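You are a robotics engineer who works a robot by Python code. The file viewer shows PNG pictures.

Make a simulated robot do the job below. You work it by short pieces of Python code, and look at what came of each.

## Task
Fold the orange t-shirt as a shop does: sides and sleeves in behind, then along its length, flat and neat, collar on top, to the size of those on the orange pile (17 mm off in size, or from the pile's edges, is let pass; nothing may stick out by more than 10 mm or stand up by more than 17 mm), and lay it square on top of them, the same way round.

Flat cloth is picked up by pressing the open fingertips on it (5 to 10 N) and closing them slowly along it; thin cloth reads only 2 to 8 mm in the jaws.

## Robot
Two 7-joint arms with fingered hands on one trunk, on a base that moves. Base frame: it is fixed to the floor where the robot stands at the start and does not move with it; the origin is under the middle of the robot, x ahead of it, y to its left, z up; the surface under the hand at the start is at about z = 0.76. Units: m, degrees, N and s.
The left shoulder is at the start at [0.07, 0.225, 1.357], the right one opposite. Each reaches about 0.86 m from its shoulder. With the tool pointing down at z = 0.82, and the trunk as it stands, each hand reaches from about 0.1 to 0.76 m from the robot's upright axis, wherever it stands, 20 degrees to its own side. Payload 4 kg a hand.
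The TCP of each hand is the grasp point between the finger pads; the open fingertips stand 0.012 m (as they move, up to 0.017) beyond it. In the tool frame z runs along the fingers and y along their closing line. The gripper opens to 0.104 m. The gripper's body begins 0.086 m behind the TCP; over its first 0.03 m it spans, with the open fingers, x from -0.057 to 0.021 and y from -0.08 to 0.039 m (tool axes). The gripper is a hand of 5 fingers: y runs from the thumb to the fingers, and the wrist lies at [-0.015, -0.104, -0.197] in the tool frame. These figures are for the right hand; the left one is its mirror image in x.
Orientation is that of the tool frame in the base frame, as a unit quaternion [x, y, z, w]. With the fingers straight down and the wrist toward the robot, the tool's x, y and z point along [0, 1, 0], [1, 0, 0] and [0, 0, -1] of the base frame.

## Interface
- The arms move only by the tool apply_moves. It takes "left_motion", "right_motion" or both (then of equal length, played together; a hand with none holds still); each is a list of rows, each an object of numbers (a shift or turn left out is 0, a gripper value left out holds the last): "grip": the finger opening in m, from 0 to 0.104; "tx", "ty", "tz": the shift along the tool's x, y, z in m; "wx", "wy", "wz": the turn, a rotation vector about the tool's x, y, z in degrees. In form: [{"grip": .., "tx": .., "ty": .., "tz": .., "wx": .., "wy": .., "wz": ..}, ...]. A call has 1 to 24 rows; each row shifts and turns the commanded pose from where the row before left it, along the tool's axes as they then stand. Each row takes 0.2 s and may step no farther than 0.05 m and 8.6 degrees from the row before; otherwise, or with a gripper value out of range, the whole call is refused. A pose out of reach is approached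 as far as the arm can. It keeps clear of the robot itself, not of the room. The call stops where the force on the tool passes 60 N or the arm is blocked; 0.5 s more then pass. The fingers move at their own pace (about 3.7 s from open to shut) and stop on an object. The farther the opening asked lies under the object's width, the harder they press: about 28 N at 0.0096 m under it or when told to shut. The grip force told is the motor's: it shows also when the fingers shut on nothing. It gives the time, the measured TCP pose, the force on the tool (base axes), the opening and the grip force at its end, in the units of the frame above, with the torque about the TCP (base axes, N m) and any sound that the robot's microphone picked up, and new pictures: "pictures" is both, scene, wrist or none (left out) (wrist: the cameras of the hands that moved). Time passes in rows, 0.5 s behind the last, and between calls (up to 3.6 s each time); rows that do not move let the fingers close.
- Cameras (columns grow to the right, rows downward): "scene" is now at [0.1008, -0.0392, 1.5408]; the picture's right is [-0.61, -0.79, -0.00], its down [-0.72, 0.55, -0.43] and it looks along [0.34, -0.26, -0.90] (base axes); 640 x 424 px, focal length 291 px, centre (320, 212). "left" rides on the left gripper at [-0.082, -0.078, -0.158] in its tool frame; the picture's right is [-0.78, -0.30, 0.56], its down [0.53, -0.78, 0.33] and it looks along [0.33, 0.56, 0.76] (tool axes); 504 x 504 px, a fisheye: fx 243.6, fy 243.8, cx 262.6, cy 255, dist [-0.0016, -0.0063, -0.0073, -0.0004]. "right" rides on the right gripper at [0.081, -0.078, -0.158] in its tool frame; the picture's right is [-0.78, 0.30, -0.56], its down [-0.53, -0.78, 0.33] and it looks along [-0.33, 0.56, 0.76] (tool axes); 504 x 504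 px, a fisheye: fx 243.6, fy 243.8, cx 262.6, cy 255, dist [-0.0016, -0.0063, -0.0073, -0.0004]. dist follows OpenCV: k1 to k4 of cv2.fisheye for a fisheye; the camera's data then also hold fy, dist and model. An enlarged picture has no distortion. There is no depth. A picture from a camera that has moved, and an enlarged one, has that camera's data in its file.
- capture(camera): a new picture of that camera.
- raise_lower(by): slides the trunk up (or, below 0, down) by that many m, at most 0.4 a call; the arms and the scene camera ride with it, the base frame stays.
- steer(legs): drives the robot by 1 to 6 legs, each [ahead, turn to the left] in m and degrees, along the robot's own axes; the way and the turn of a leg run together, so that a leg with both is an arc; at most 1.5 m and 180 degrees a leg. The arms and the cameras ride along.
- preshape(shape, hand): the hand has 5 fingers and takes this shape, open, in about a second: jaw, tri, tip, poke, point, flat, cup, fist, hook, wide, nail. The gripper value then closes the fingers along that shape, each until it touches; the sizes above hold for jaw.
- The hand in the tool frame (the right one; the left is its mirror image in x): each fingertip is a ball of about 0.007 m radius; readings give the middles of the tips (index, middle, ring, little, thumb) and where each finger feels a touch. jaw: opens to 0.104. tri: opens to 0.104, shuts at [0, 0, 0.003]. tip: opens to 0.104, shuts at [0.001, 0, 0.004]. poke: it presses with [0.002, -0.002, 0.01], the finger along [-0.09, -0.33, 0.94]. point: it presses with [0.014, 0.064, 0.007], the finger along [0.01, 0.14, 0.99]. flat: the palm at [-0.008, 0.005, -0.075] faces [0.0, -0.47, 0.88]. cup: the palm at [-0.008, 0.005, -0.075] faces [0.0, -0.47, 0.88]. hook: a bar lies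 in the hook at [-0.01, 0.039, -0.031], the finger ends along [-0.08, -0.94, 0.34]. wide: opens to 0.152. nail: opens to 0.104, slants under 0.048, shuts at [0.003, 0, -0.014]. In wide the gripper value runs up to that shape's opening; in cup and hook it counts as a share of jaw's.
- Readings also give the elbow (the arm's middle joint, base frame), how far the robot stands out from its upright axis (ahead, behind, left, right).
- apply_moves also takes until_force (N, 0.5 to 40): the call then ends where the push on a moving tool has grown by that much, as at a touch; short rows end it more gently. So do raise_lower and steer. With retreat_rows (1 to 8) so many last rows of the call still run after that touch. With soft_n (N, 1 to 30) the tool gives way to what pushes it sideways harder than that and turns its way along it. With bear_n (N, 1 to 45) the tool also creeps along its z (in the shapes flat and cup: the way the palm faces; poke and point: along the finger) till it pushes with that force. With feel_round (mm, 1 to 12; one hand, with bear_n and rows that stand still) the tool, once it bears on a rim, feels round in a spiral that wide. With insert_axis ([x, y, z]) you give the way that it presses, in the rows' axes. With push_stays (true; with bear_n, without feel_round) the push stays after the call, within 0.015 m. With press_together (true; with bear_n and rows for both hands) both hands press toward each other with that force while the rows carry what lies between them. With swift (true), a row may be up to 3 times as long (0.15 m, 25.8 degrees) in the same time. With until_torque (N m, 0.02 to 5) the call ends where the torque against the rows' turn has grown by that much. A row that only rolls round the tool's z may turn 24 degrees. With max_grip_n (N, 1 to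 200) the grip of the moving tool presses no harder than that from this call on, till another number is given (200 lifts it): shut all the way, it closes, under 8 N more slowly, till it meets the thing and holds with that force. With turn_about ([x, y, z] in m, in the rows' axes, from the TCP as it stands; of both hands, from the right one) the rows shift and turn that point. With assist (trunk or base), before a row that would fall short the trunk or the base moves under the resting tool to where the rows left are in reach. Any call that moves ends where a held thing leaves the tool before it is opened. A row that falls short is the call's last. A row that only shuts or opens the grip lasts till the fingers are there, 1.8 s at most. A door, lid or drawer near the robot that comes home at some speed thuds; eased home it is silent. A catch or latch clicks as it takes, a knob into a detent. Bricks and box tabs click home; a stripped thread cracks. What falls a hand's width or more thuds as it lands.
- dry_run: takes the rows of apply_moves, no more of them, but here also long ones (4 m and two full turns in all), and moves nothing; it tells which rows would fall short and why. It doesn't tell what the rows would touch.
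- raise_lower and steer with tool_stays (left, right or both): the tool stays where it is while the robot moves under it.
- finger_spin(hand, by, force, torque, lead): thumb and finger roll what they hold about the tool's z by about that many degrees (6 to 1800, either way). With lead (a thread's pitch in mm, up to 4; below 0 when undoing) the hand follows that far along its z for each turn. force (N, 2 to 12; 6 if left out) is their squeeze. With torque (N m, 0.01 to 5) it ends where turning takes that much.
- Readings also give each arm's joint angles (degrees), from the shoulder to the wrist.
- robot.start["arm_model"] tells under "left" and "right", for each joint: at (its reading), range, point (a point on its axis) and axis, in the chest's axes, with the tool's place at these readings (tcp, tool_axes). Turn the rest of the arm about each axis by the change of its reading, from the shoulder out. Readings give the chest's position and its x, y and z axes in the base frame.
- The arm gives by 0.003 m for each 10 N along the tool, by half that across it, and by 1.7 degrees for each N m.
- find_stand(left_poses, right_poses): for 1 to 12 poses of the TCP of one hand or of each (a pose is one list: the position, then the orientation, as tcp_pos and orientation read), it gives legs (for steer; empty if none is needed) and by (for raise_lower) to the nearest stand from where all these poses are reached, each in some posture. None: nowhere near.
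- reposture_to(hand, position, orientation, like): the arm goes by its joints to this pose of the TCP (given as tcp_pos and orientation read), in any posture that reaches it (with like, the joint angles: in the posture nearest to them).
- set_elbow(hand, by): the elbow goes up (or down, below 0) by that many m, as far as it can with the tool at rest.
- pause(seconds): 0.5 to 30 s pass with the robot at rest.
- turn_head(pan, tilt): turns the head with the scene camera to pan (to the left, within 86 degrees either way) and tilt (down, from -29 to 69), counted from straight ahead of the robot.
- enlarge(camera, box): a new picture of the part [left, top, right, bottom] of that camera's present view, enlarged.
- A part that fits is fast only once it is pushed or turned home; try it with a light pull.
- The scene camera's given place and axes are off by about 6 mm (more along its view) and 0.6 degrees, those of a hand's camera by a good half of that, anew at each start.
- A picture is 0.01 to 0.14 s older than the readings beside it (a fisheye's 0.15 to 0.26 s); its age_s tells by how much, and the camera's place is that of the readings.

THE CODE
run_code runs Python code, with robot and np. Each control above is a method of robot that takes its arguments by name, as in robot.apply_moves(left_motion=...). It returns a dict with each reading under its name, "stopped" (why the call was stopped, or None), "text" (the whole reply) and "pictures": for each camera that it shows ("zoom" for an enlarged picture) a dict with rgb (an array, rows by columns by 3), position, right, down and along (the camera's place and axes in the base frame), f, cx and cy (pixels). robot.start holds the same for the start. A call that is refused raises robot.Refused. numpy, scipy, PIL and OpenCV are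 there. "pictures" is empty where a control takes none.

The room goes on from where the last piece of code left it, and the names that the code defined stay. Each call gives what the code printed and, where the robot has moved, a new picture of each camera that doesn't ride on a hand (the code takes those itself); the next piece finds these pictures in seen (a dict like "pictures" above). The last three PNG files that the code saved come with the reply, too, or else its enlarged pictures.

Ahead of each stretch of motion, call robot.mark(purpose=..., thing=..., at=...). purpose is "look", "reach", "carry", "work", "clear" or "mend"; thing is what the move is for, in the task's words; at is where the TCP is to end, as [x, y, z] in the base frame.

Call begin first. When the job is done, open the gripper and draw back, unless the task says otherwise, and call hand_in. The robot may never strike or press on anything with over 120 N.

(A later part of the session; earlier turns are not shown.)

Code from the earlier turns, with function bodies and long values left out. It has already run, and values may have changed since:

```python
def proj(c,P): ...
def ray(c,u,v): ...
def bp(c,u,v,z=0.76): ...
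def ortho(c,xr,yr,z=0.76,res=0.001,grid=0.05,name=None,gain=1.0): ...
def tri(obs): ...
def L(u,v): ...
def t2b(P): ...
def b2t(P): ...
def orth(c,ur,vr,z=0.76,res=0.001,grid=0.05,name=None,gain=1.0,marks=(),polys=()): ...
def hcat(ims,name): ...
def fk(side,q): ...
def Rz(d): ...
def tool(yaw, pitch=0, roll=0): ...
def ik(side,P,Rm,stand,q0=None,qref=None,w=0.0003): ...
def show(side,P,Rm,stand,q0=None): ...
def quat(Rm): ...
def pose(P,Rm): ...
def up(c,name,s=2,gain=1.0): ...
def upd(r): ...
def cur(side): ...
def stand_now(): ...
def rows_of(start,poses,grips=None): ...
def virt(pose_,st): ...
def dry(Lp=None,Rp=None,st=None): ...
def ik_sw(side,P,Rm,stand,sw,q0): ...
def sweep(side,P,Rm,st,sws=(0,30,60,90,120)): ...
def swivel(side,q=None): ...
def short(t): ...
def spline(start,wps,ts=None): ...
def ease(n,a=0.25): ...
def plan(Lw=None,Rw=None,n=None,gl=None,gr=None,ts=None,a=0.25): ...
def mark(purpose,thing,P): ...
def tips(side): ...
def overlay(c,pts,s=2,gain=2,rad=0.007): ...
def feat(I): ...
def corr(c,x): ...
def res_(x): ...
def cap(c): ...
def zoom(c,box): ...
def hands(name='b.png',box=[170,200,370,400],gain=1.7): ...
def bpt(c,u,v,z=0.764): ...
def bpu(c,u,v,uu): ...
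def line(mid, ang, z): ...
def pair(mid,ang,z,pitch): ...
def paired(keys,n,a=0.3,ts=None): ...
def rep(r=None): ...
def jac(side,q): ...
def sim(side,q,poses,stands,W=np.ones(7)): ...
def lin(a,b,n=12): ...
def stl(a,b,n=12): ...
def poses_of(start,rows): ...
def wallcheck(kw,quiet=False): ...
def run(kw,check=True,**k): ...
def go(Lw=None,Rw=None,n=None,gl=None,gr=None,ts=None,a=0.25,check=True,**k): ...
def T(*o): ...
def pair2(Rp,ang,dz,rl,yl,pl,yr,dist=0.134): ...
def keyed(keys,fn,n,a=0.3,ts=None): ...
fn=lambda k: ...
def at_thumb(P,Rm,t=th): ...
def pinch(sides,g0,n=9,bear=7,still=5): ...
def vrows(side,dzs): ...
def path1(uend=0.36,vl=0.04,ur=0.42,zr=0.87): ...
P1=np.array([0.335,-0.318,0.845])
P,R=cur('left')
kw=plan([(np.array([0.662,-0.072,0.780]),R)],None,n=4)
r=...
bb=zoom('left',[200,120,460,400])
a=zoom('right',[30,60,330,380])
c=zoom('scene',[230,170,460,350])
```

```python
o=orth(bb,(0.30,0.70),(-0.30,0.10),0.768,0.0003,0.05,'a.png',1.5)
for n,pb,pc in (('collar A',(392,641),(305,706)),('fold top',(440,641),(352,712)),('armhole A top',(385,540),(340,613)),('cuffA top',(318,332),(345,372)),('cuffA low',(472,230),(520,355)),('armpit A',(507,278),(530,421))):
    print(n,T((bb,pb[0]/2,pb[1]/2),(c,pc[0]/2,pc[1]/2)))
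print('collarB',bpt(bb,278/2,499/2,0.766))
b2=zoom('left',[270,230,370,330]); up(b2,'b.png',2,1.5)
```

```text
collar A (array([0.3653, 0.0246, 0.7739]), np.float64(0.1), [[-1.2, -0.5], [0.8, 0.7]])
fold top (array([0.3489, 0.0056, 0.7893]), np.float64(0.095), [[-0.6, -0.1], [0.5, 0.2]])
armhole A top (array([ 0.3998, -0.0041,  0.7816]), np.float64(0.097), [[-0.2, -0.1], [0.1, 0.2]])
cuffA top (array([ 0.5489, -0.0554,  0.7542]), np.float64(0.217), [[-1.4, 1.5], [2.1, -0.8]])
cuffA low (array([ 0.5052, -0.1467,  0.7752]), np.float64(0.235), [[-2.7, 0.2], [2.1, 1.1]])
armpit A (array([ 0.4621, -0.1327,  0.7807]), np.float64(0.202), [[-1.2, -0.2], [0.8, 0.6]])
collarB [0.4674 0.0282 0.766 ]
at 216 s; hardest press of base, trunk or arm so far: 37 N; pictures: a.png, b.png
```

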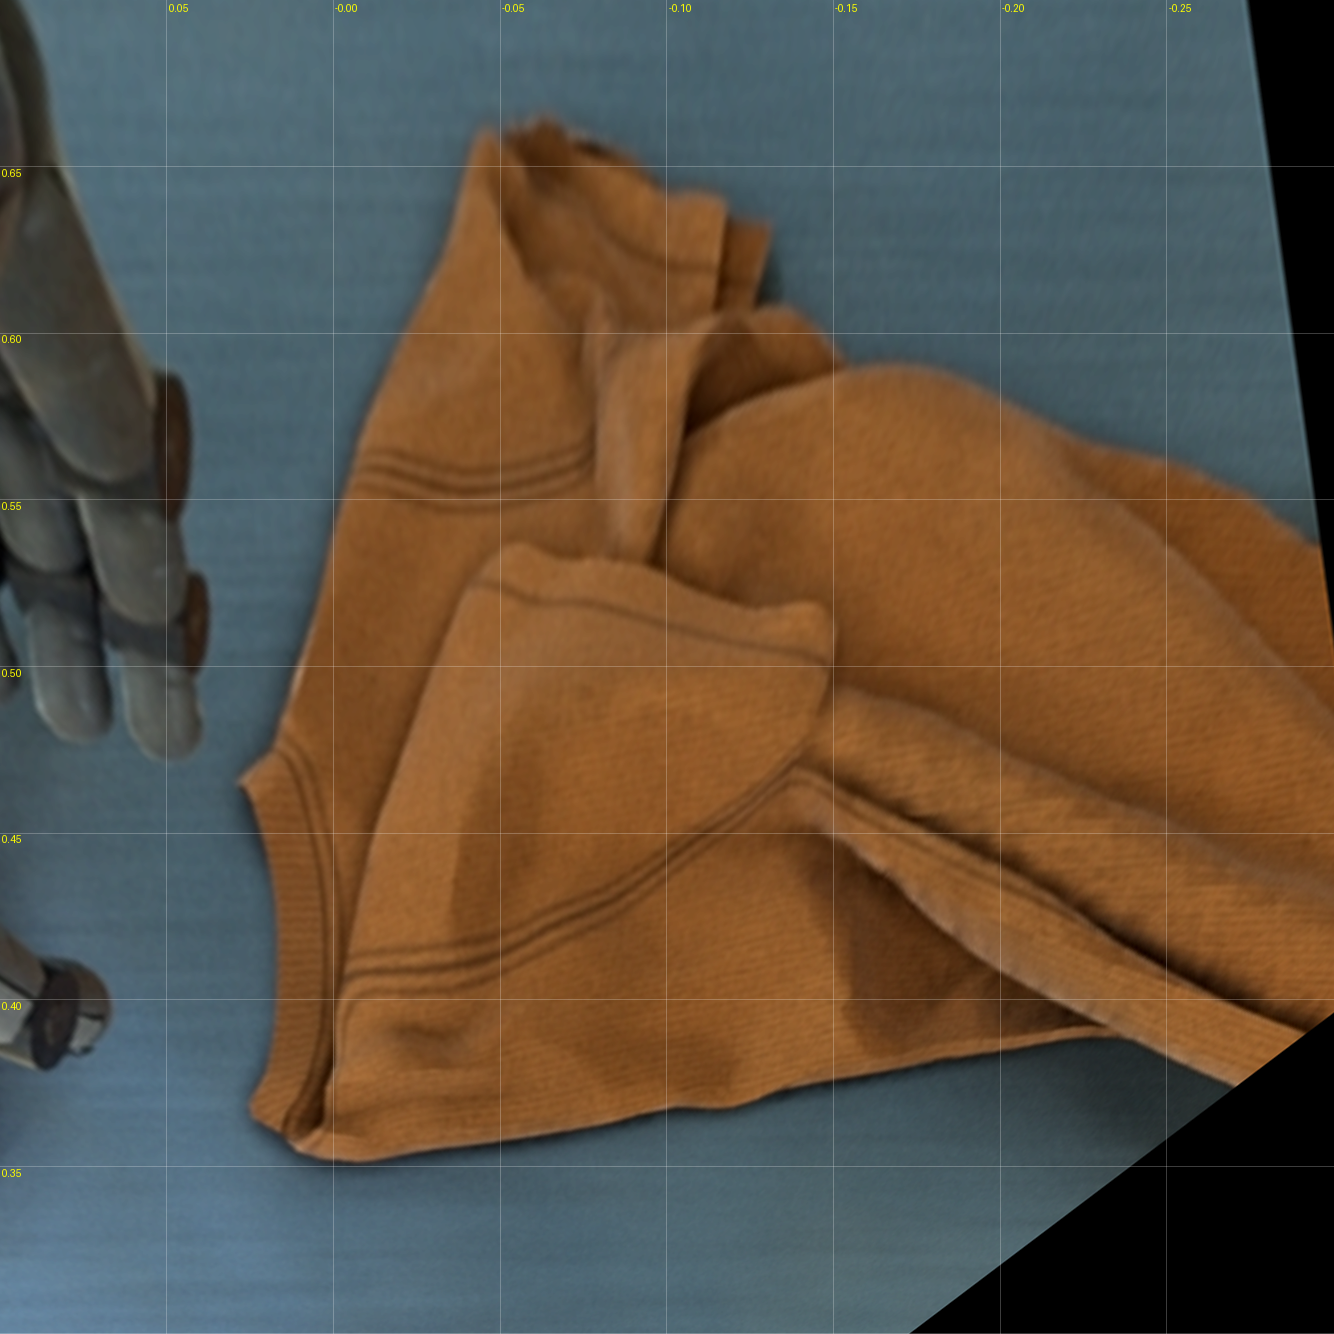

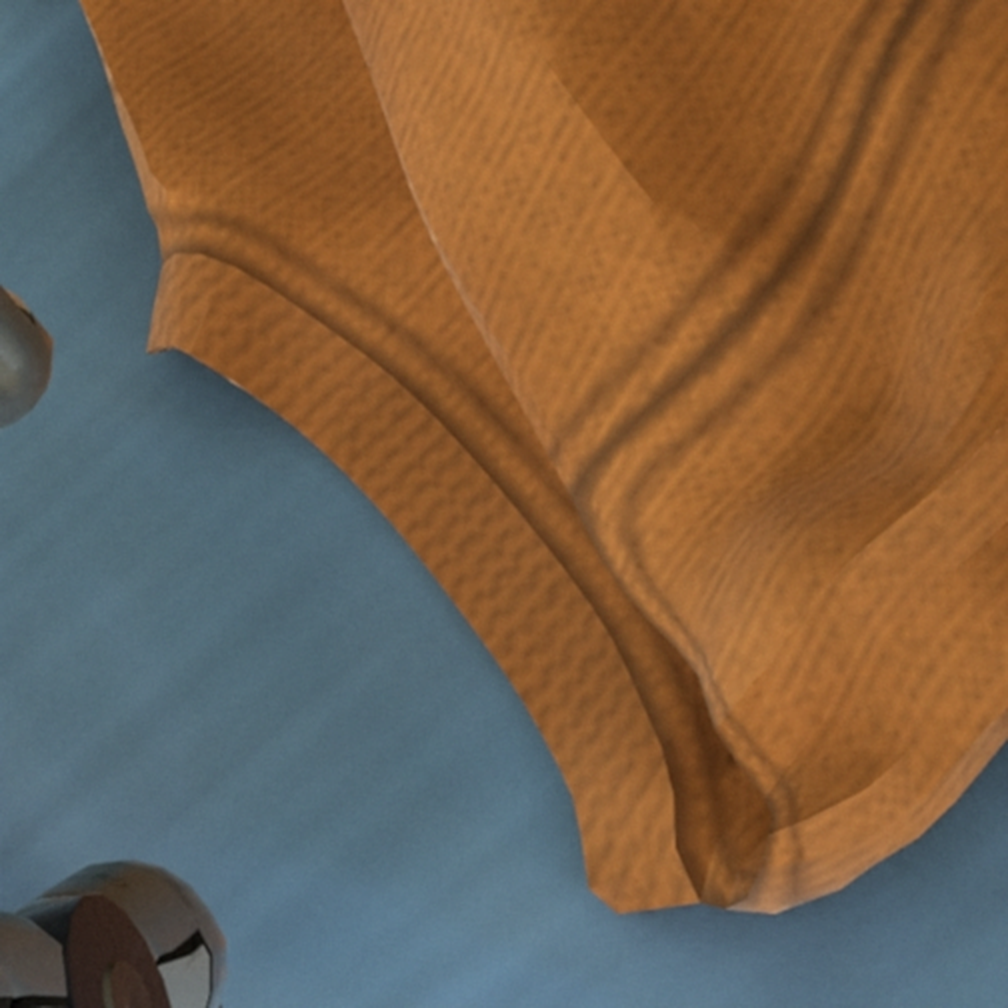

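```python
Pc=np.array([0.355,-0.019,0.7775]); Rc=tool(-2,12)
mark('mend','shoulder of the orange t-shirt',Pc)
r=go([(Pc+[0.002,0.006,0.04],Rc),(Pc,Rc)],None,n=8,gl=0.034)
print(tips('left'))
b2=zoom('left',[200,200,380,380]); up(b2,'a.png',2,1.5)
a=zoom('right',[30,130,170,270]); up(a,'b.png',2,1.8)
```

```text
t 218.1 stopped: None stand [ -0.001   0.064 -13.015   1.22 ]
  l [ 0.3546 -0.0191  0.7777] yaw -1.7 tilt 11.9 w 0.0322 gf 0.1 F [-0.2  2.1  3.5] elb [0.258 0.307 0.923] q [  23.   16.  -84.  112.  -25. -102.   89.]
  r [ 0.3335 -0.3185  0.8451] yaw -0.1 tilt 0.1 w 0.0 gf 16.2 F [ 0.4 -1.1 -0.4] elb [-0.049 -0.28   0.915] q [-11.  21.  12. 127.  31. -81.  -8.]
  !! hardest press of base, trunk or arm so far: 37 N
[array([ 0.3785, -0.026 ,  0.779 ]), array([ 0.3793, -0.0081,  0.7776]), array([0.3801, 0.0078, 0.7823]), array([0.3798, 0.0223, 0.7952]), array([ 0.3308, -0.0184,  0.7692])]
at 218 s; hardest press of base, trunk or arm so far: 37 N; pictures: scene, a.png, b.png
```

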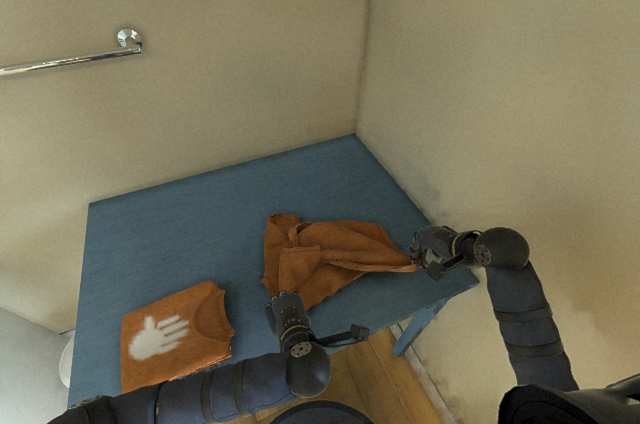

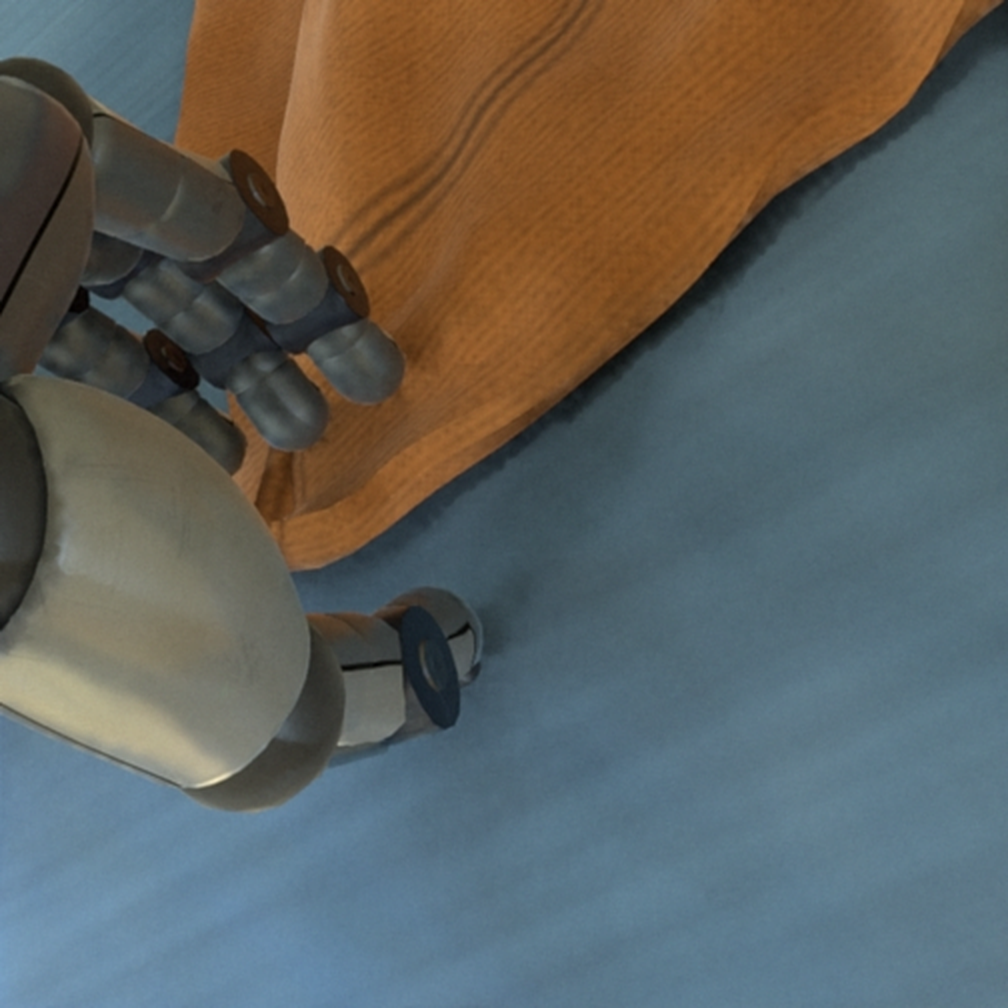

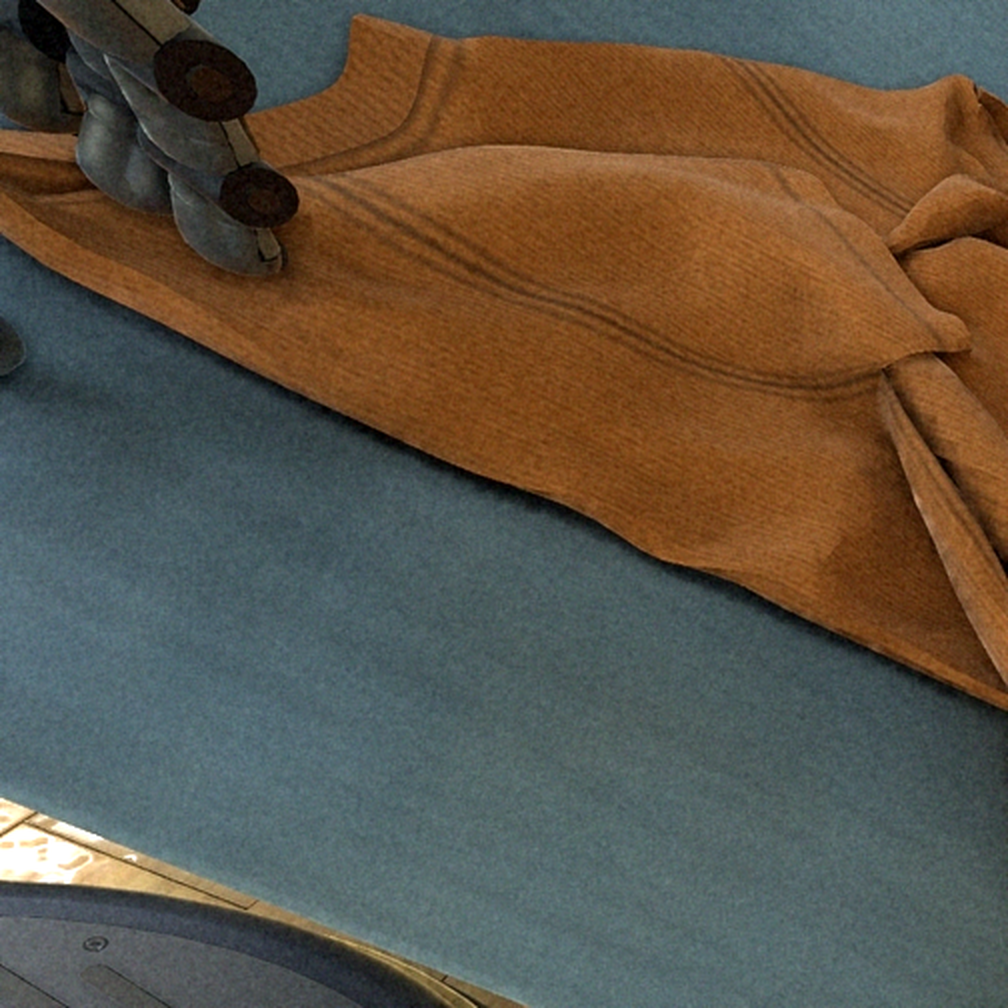

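```python
P=np.array([0.360,-0.019,0.7735])
mark('mend','shoulder of the orange t-shirt',P)
kw=plan([(P,tool(-2,10))],None,n=7)
for i,row in enumerate(kw['left_motion']): row['grip']=max(0.0,0.032*(1-(i+1)/7))
kw['left_motion']+= [{'grip':0.0}]*3
r=robot.apply_moves(**kw); rep(r)
print(tips('left'))
b2=zoom('left',[200,200,380,380]); up(b2,'a.png',2,1.5)
a=zoom('right',[30,130,170,270]); up(a,'b.png',2,1.8)
```

```text
t 220.5 stopped: None stand [ -0.001   0.064 -13.015   1.22 ]
  l [ 0.361  -0.019   0.7746] yaw -2.1 tilt 10.5 w 0.0 gf 28.1 F [-0.8  2.7  4.8] elb [0.261 0.308 0.924] q [  23.   16.  -82.  111.  -23. -100.   88.]
  r [ 0.3336 -0.3186  0.8449] yaw -0.1 tilt 0.1 w 0.0 gf 15.8 F [ 0.4 -1.1 -0.4] elb [-0.049 -0.28   0.915] q [-11.  21.  12. 127.  31. -81.  -8.]
  !! hardest press of base, trunk or arm so far: 37 N
[array([ 0.3638, -0.0255,  0.7707]), array([ 0.364 , -0.0093,  0.7709]), array([0.3621, 0.0091, 0.7749]), array([0.3628, 0.0236, 0.7867]), array([ 0.3637, -0.0178,  0.7735])]
at 221 s; hardest press of base, trunk or arm so far: 37 N; pictures: scene, a.png, b.png
```

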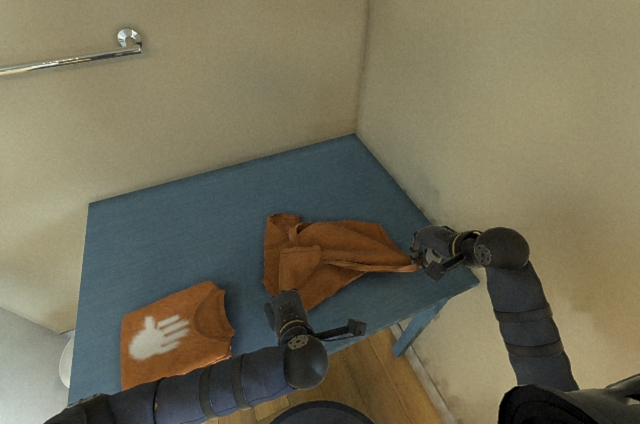

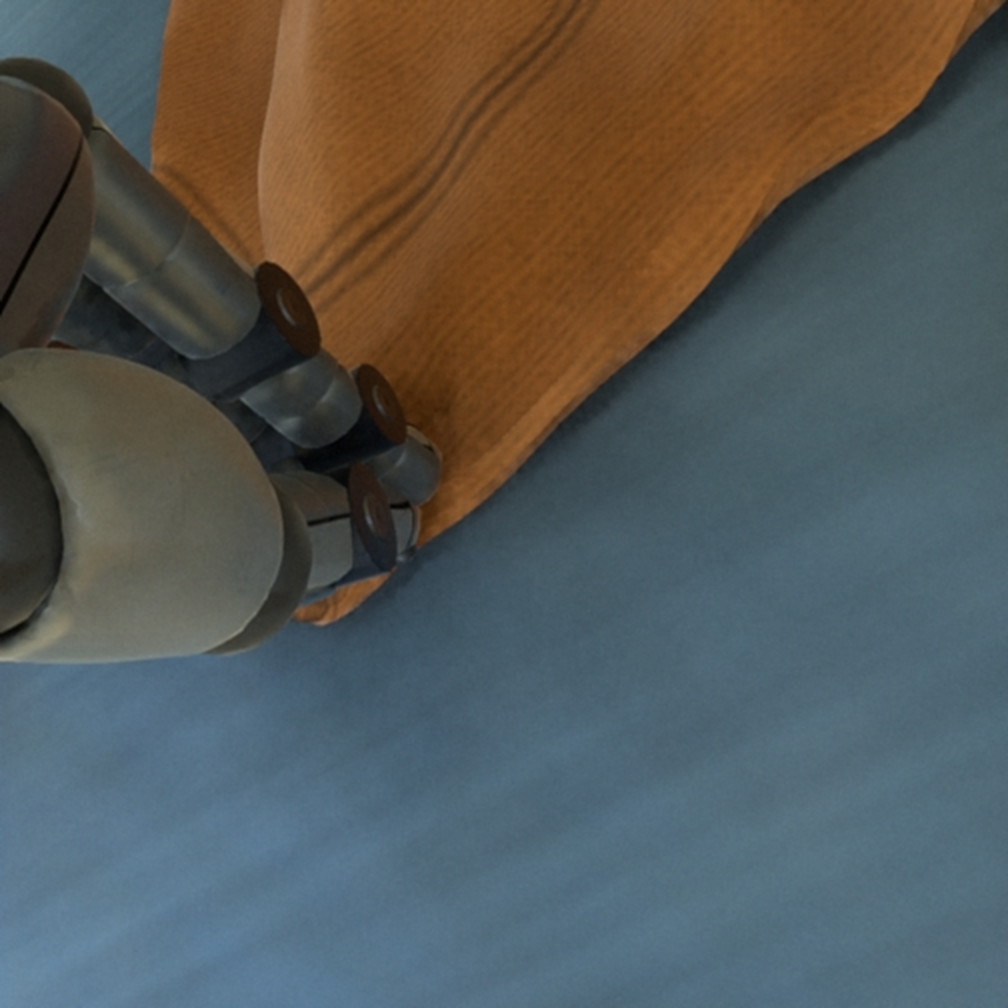

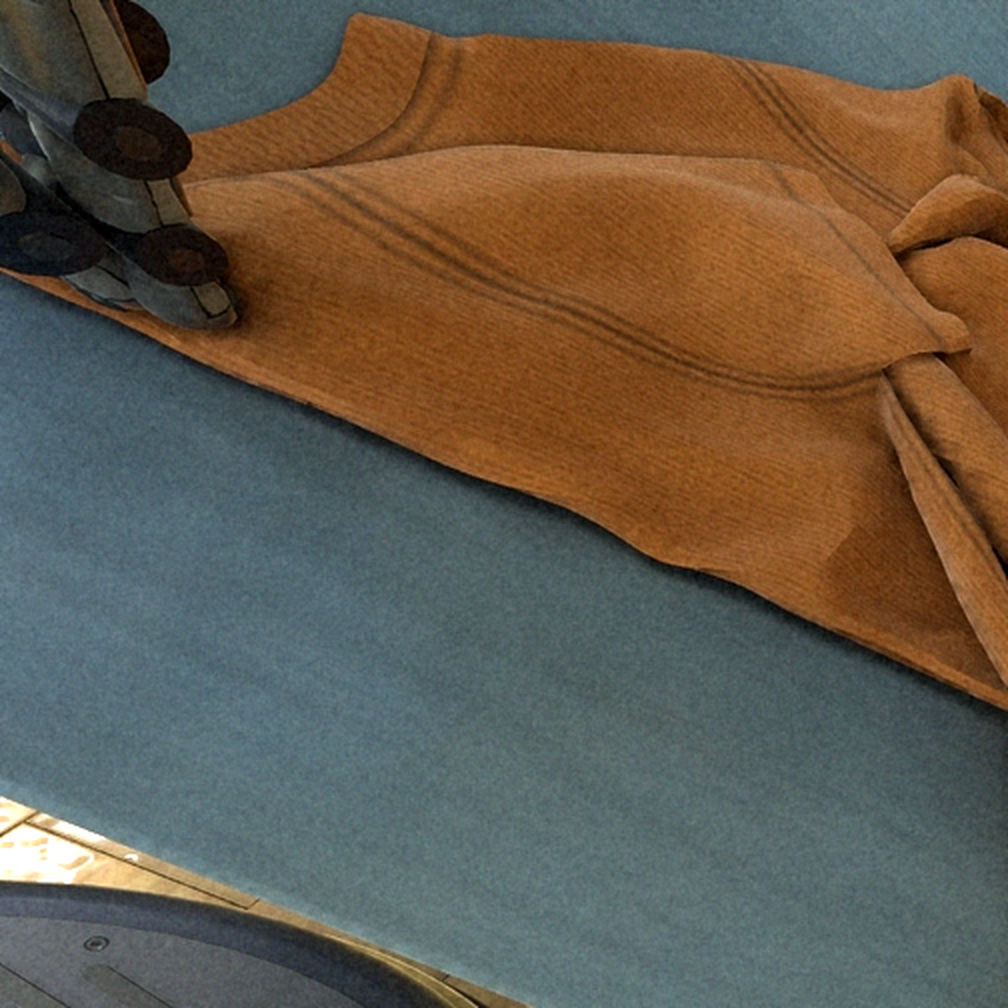

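```python
P0,R0=cur('left')
Pc=np.array([0.378,-0.023,0.7765]); Rc=tool(-2,3)
mark('mend','shoulder of the orange t-shirt',Pc)
kw=plan([(P0+[0.002,0,0.022],tool(-2,8)),(Pc+[0,0,0.022],Rc),(Pc,Rc)],None,n=11)
for i,row in enumerate(kw['left_motion']): row['grip']=0.0 if i<1 else 0.040
r=robot.apply_moves(**kw); rep(r)
r=robot.apply_moves(left_motion=[{'grip':0.040}]*5,bear_n=6); rep(r)
print(tips('left'))
b2=zoom('left',[200,200,380,380]); up(b2,'a.png',2,1.5)
a=zoom('right',[20,120,160,260]); up(a,'b.png',2,1.8)
```

```text
t 223.1 stopped: None stand [ -0.001   0.064 -13.015   1.219]
  l [ 0.3776 -0.0234  0.7748] yaw -2.1 tilt 2.6 w 0.0398 gf 0.1 F [-0.1  1.7  1.1] elb [0.271 0.304 0.929] q [ 25.  16. -76. 110. -12. -98.  84.]
  r [ 0.3338 -0.3186  0.845 ] yaw -0.1 tilt 0.1 w 0.0 gf 16.2 F [ 0.1 -0.7 -0.3] elb [-0.049 -0.28   0.914] q [-11.  21.  12. 127.  31. -81.  -8.]
  !! hardest press of base, trunk or arm so far: 37 N
t 224.6 stopped: None stand [ -0.001   0.064 -13.015   1.219]
  l [ 0.3778 -0.0234  0.7739] yaw -1.9 tilt 2.9 w 0.0386 gf 0.0 F [-0.5  1.9  6.3] elb [0.27  0.305 0.928] q [ 25.  16. -76. 110. -12. -98.  84.]
  r [ 0.3335 -0.3184  0.845 ] yaw -0.1 tilt 0.1 w 0.0 gf 16.0 F [ 0.1 -0.7 -0.3] elb [-0.049 -0.28   0.914] q [-11.  21.  12. 127.  31. -81.  -8.]
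  !! hardest press of base, trunk or arm so far: 37 N
[array([ 0.4048, -0.0307,  0.7708]), array([ 0.4056, -0.0134,  0.771 ]), array([0.4047, 0.0031, 0.7752]), array([0.4073, 0.0181, 0.7873]), array([ 0.3494, -0.0221,  0.7694])]
at 225 s; hardest press of base, trunk or arm so far: 37 N; pictures: scene, a.png, b.png
```

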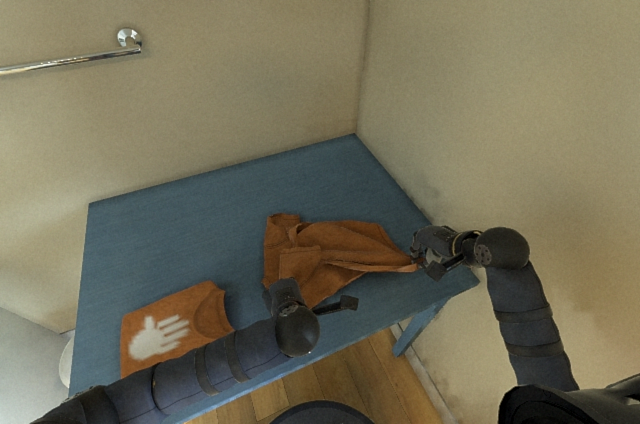

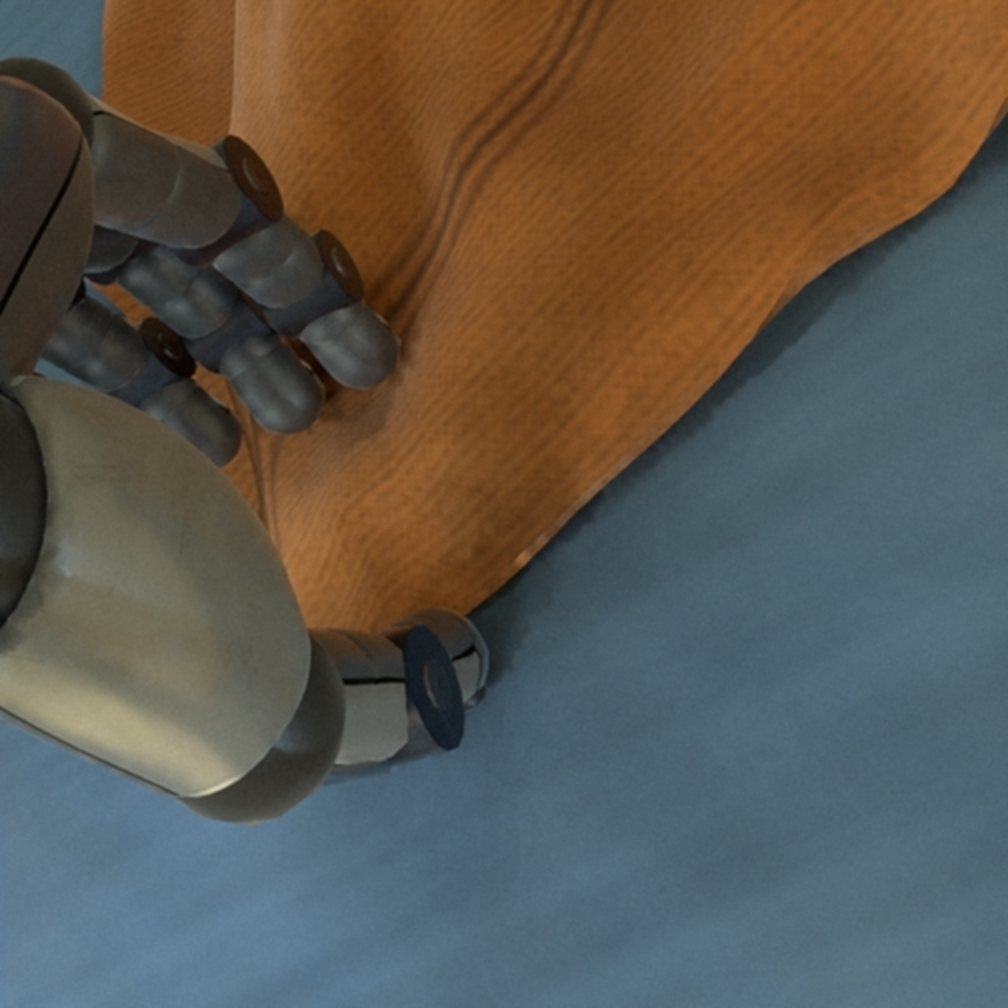

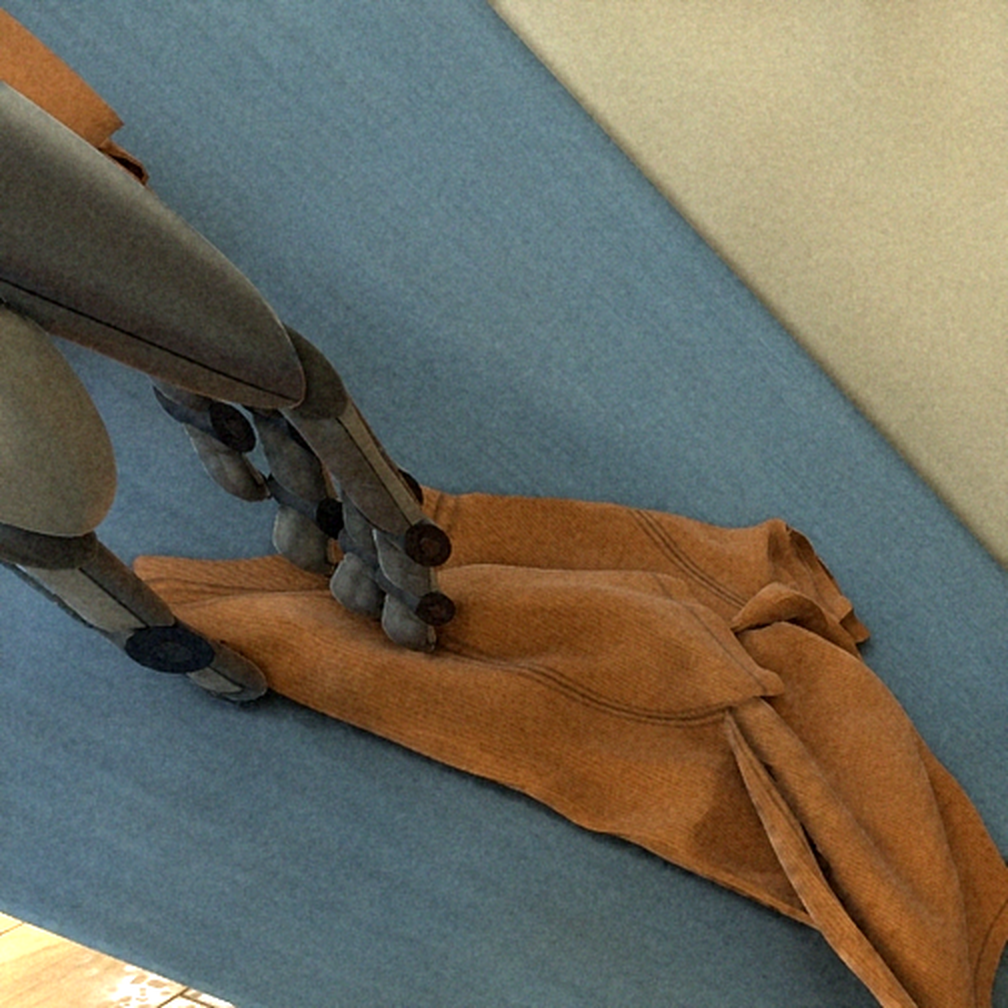

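```python
P0,R0=cur('left')
P=np.array([0.366,-0.023,0.7728])
kw=plan([(P,tool(-2,7))],None,n=9,a=0.05)
for i,row in enumerate(kw['left_motion']): row['grip']=max(0.0,0.039*(1-(i+1)/9))
kw['left_motion']+= [{'grip':0.0}]*3
r=robot.apply_moves(bear_n=6,**kw); rep(r)
print(tips('left'))
b2=zoom('left',[200,200,380,380]); up(b2,'a.png',2,1.5)
a=zoom('right',[30,140,150,260]); up(a,'b.png',2,1.8)
```

```text
t 227.5 stopped: None stand [ -0.001   0.064 -13.015   1.219]
  l [ 0.3663 -0.0225  0.7737] yaw -2.0 tilt 6.9 w 0.0053 gf 28.2 F [2.3 2.8 7.2] elb [0.262 0.305 0.924] q [ 23.  16. -79. 111. -18. -99.  86.]
  r [ 0.3334 -0.3182  0.8452] yaw -0.1 tilt 0.1 w 0.0 gf 16.0 F [ 0.5 -1.  -0.2] elb [-0.049 -0.28   0.914] q [-11.  21.  12. 127.  31. -81.  -8.]
  !! hardest press of base, trunk or arm so far: 37 N
[array([ 0.3766, -0.0364,  0.7709]), array([ 0.3779, -0.0121,  0.7715]), array([0.3723, 0.0044, 0.7741]), array([0.3738, 0.0201, 0.787 ]), array([ 0.3634, -0.0257,  0.7744])]
at 228 s; hardest press of base, trunk or arm so far: 37 N; pictures: scene, a.png, b.png
```

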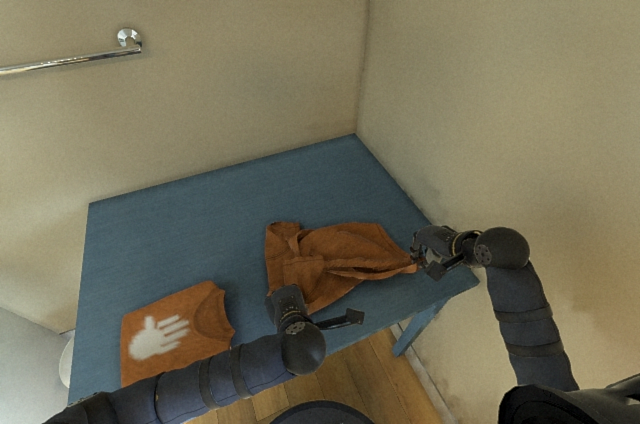

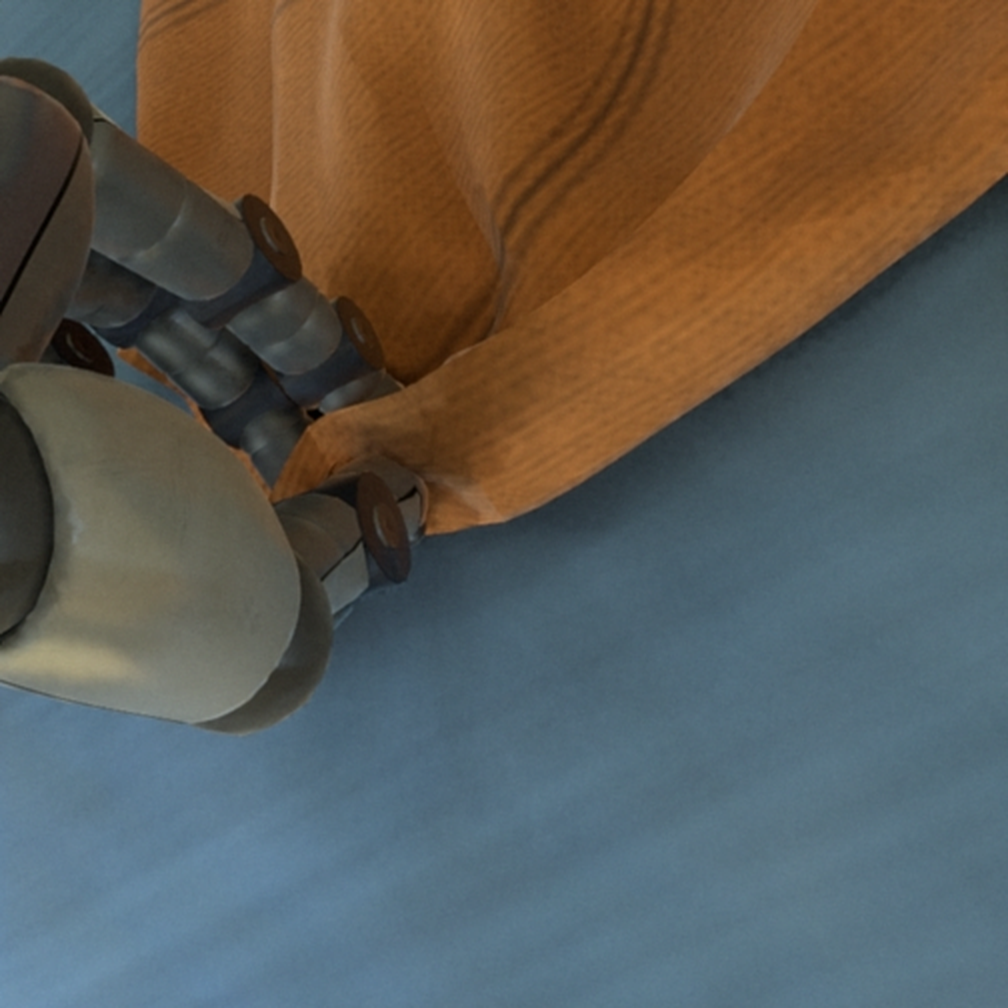

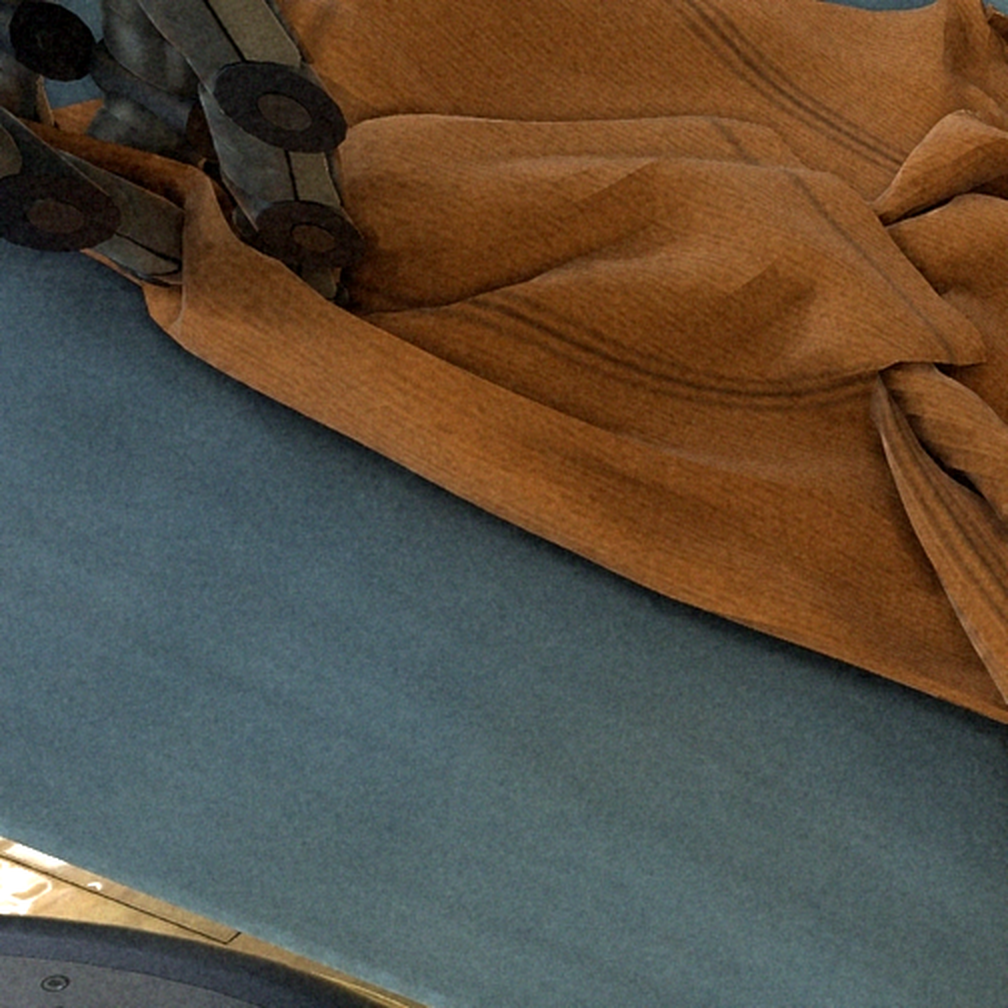

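```python
c=zoom('scene',[230,180,460,350]); up(c,'a.png',2,1.3)
Lw=[(np.array([0.385,-0.010,0.84]),tool(-4,8)),(np.array([0.50,0.02,0.99]),tool(-8,20)),(np.array([0.64,0.04,1.12]),tool(-10,32))]
Rw=[(np.array([0.355,-0.318,0.90]),tool(0,4)),(np.array([0.48,-0.312,1.04]),tool(0,20)),(np.array([0.64,-0.305,1.19]),tool(0,35))]
kw=plan(Lw,Rw,n=22); print(robot.dry_run(**kw)['text'][:300]); print(wallcheck(kw))
for a_,b_ in zip(Lw,Rw): print(np.linalg.norm(a_[0]-b_[0]))
```

```text
every row is in reach
left fingertips at the last pose, as now bent (base frame): [[0.615, -0.2, 1.117], [0.63, -0.178, 1.118], [0.631, -0.16, 1.118], [0.635, -0.145, 1.13], [0.613, -0.185, 1.116]]
right fingertips at the last pose, as now bent (base frame): [[0.511, -0.502, 1.19], [0.503, -0.518, 1
  pred elbow min v -0.319 z 0.914, wrist min v -0.333 [ 53.  14.  -4.  96.  24. -75.  -1.]
True
0.315220557705236
0.336339114585265
0.3520298282816386
at 228 s; hardest press of base, trunk or arm so far: 37 N; pictures: scene, a.png
```

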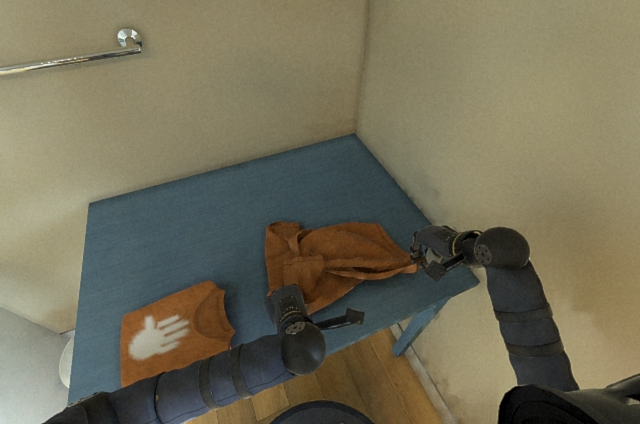

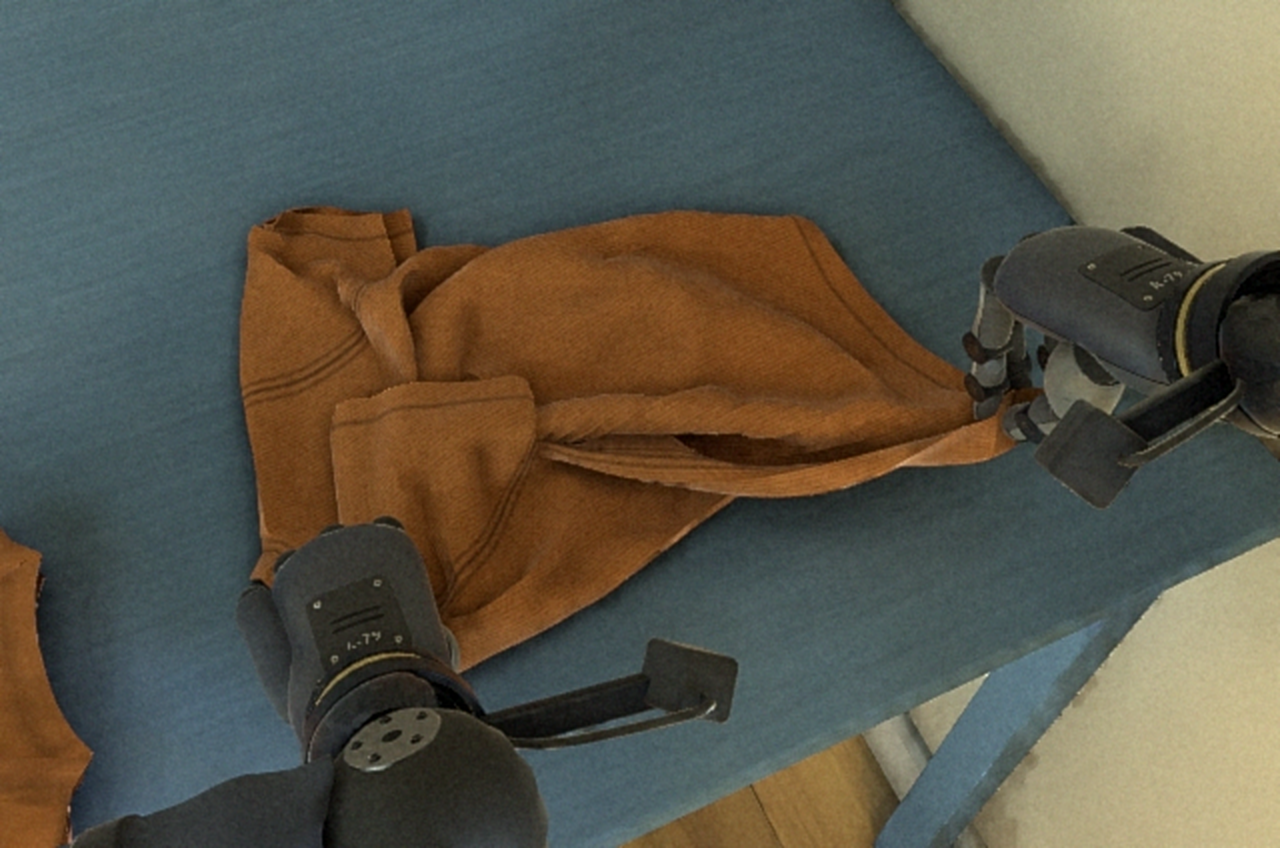

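```python
mark('mend','orange t-shirt',Rw[-1][0])
r=go(Lw,Rw,n=22)
c=zoom('scene',[170,30,430,240]); up(c,'a.png',2,1.3)
up(cap('right'),'b.png',2,1.8); up(cap('left'),'c.png',2,1.5)
```

```text
pred elbow min v -0.319 z 0.914, wrist min v -0.333 [ 53.  14.  -4.  96.  24. -75.  -1.]
t 233.1 stopped: None stand [ -0.001   0.063 -13.015   1.22 ]
  l [0.6408 0.0372 1.1164] yaw -10.0 tilt 31.6 w 0.0 gf 28.1 F [-0.7  1.8  0.4] elb [0.403 0.35  1.074] q [ 58.  29. -49. 114.   8. -88.  55.]
  r [ 0.6413 -0.3047  1.1889] yaw 0.4 tilt 34.7 w 0.0 gf 16.1 F [ 0.5 -0.1 -0.9] elb [ 0.26  -0.307  1.042] q [ 53.  14.  -5.  96.  25. -76.  -1.]
  !! hardest press of base, trunk or arm so far: 37 N
at 234 s; hardest press of base, trunk or arm so far: 37 N; pictures: scene, a.png, b.png, c.png
```

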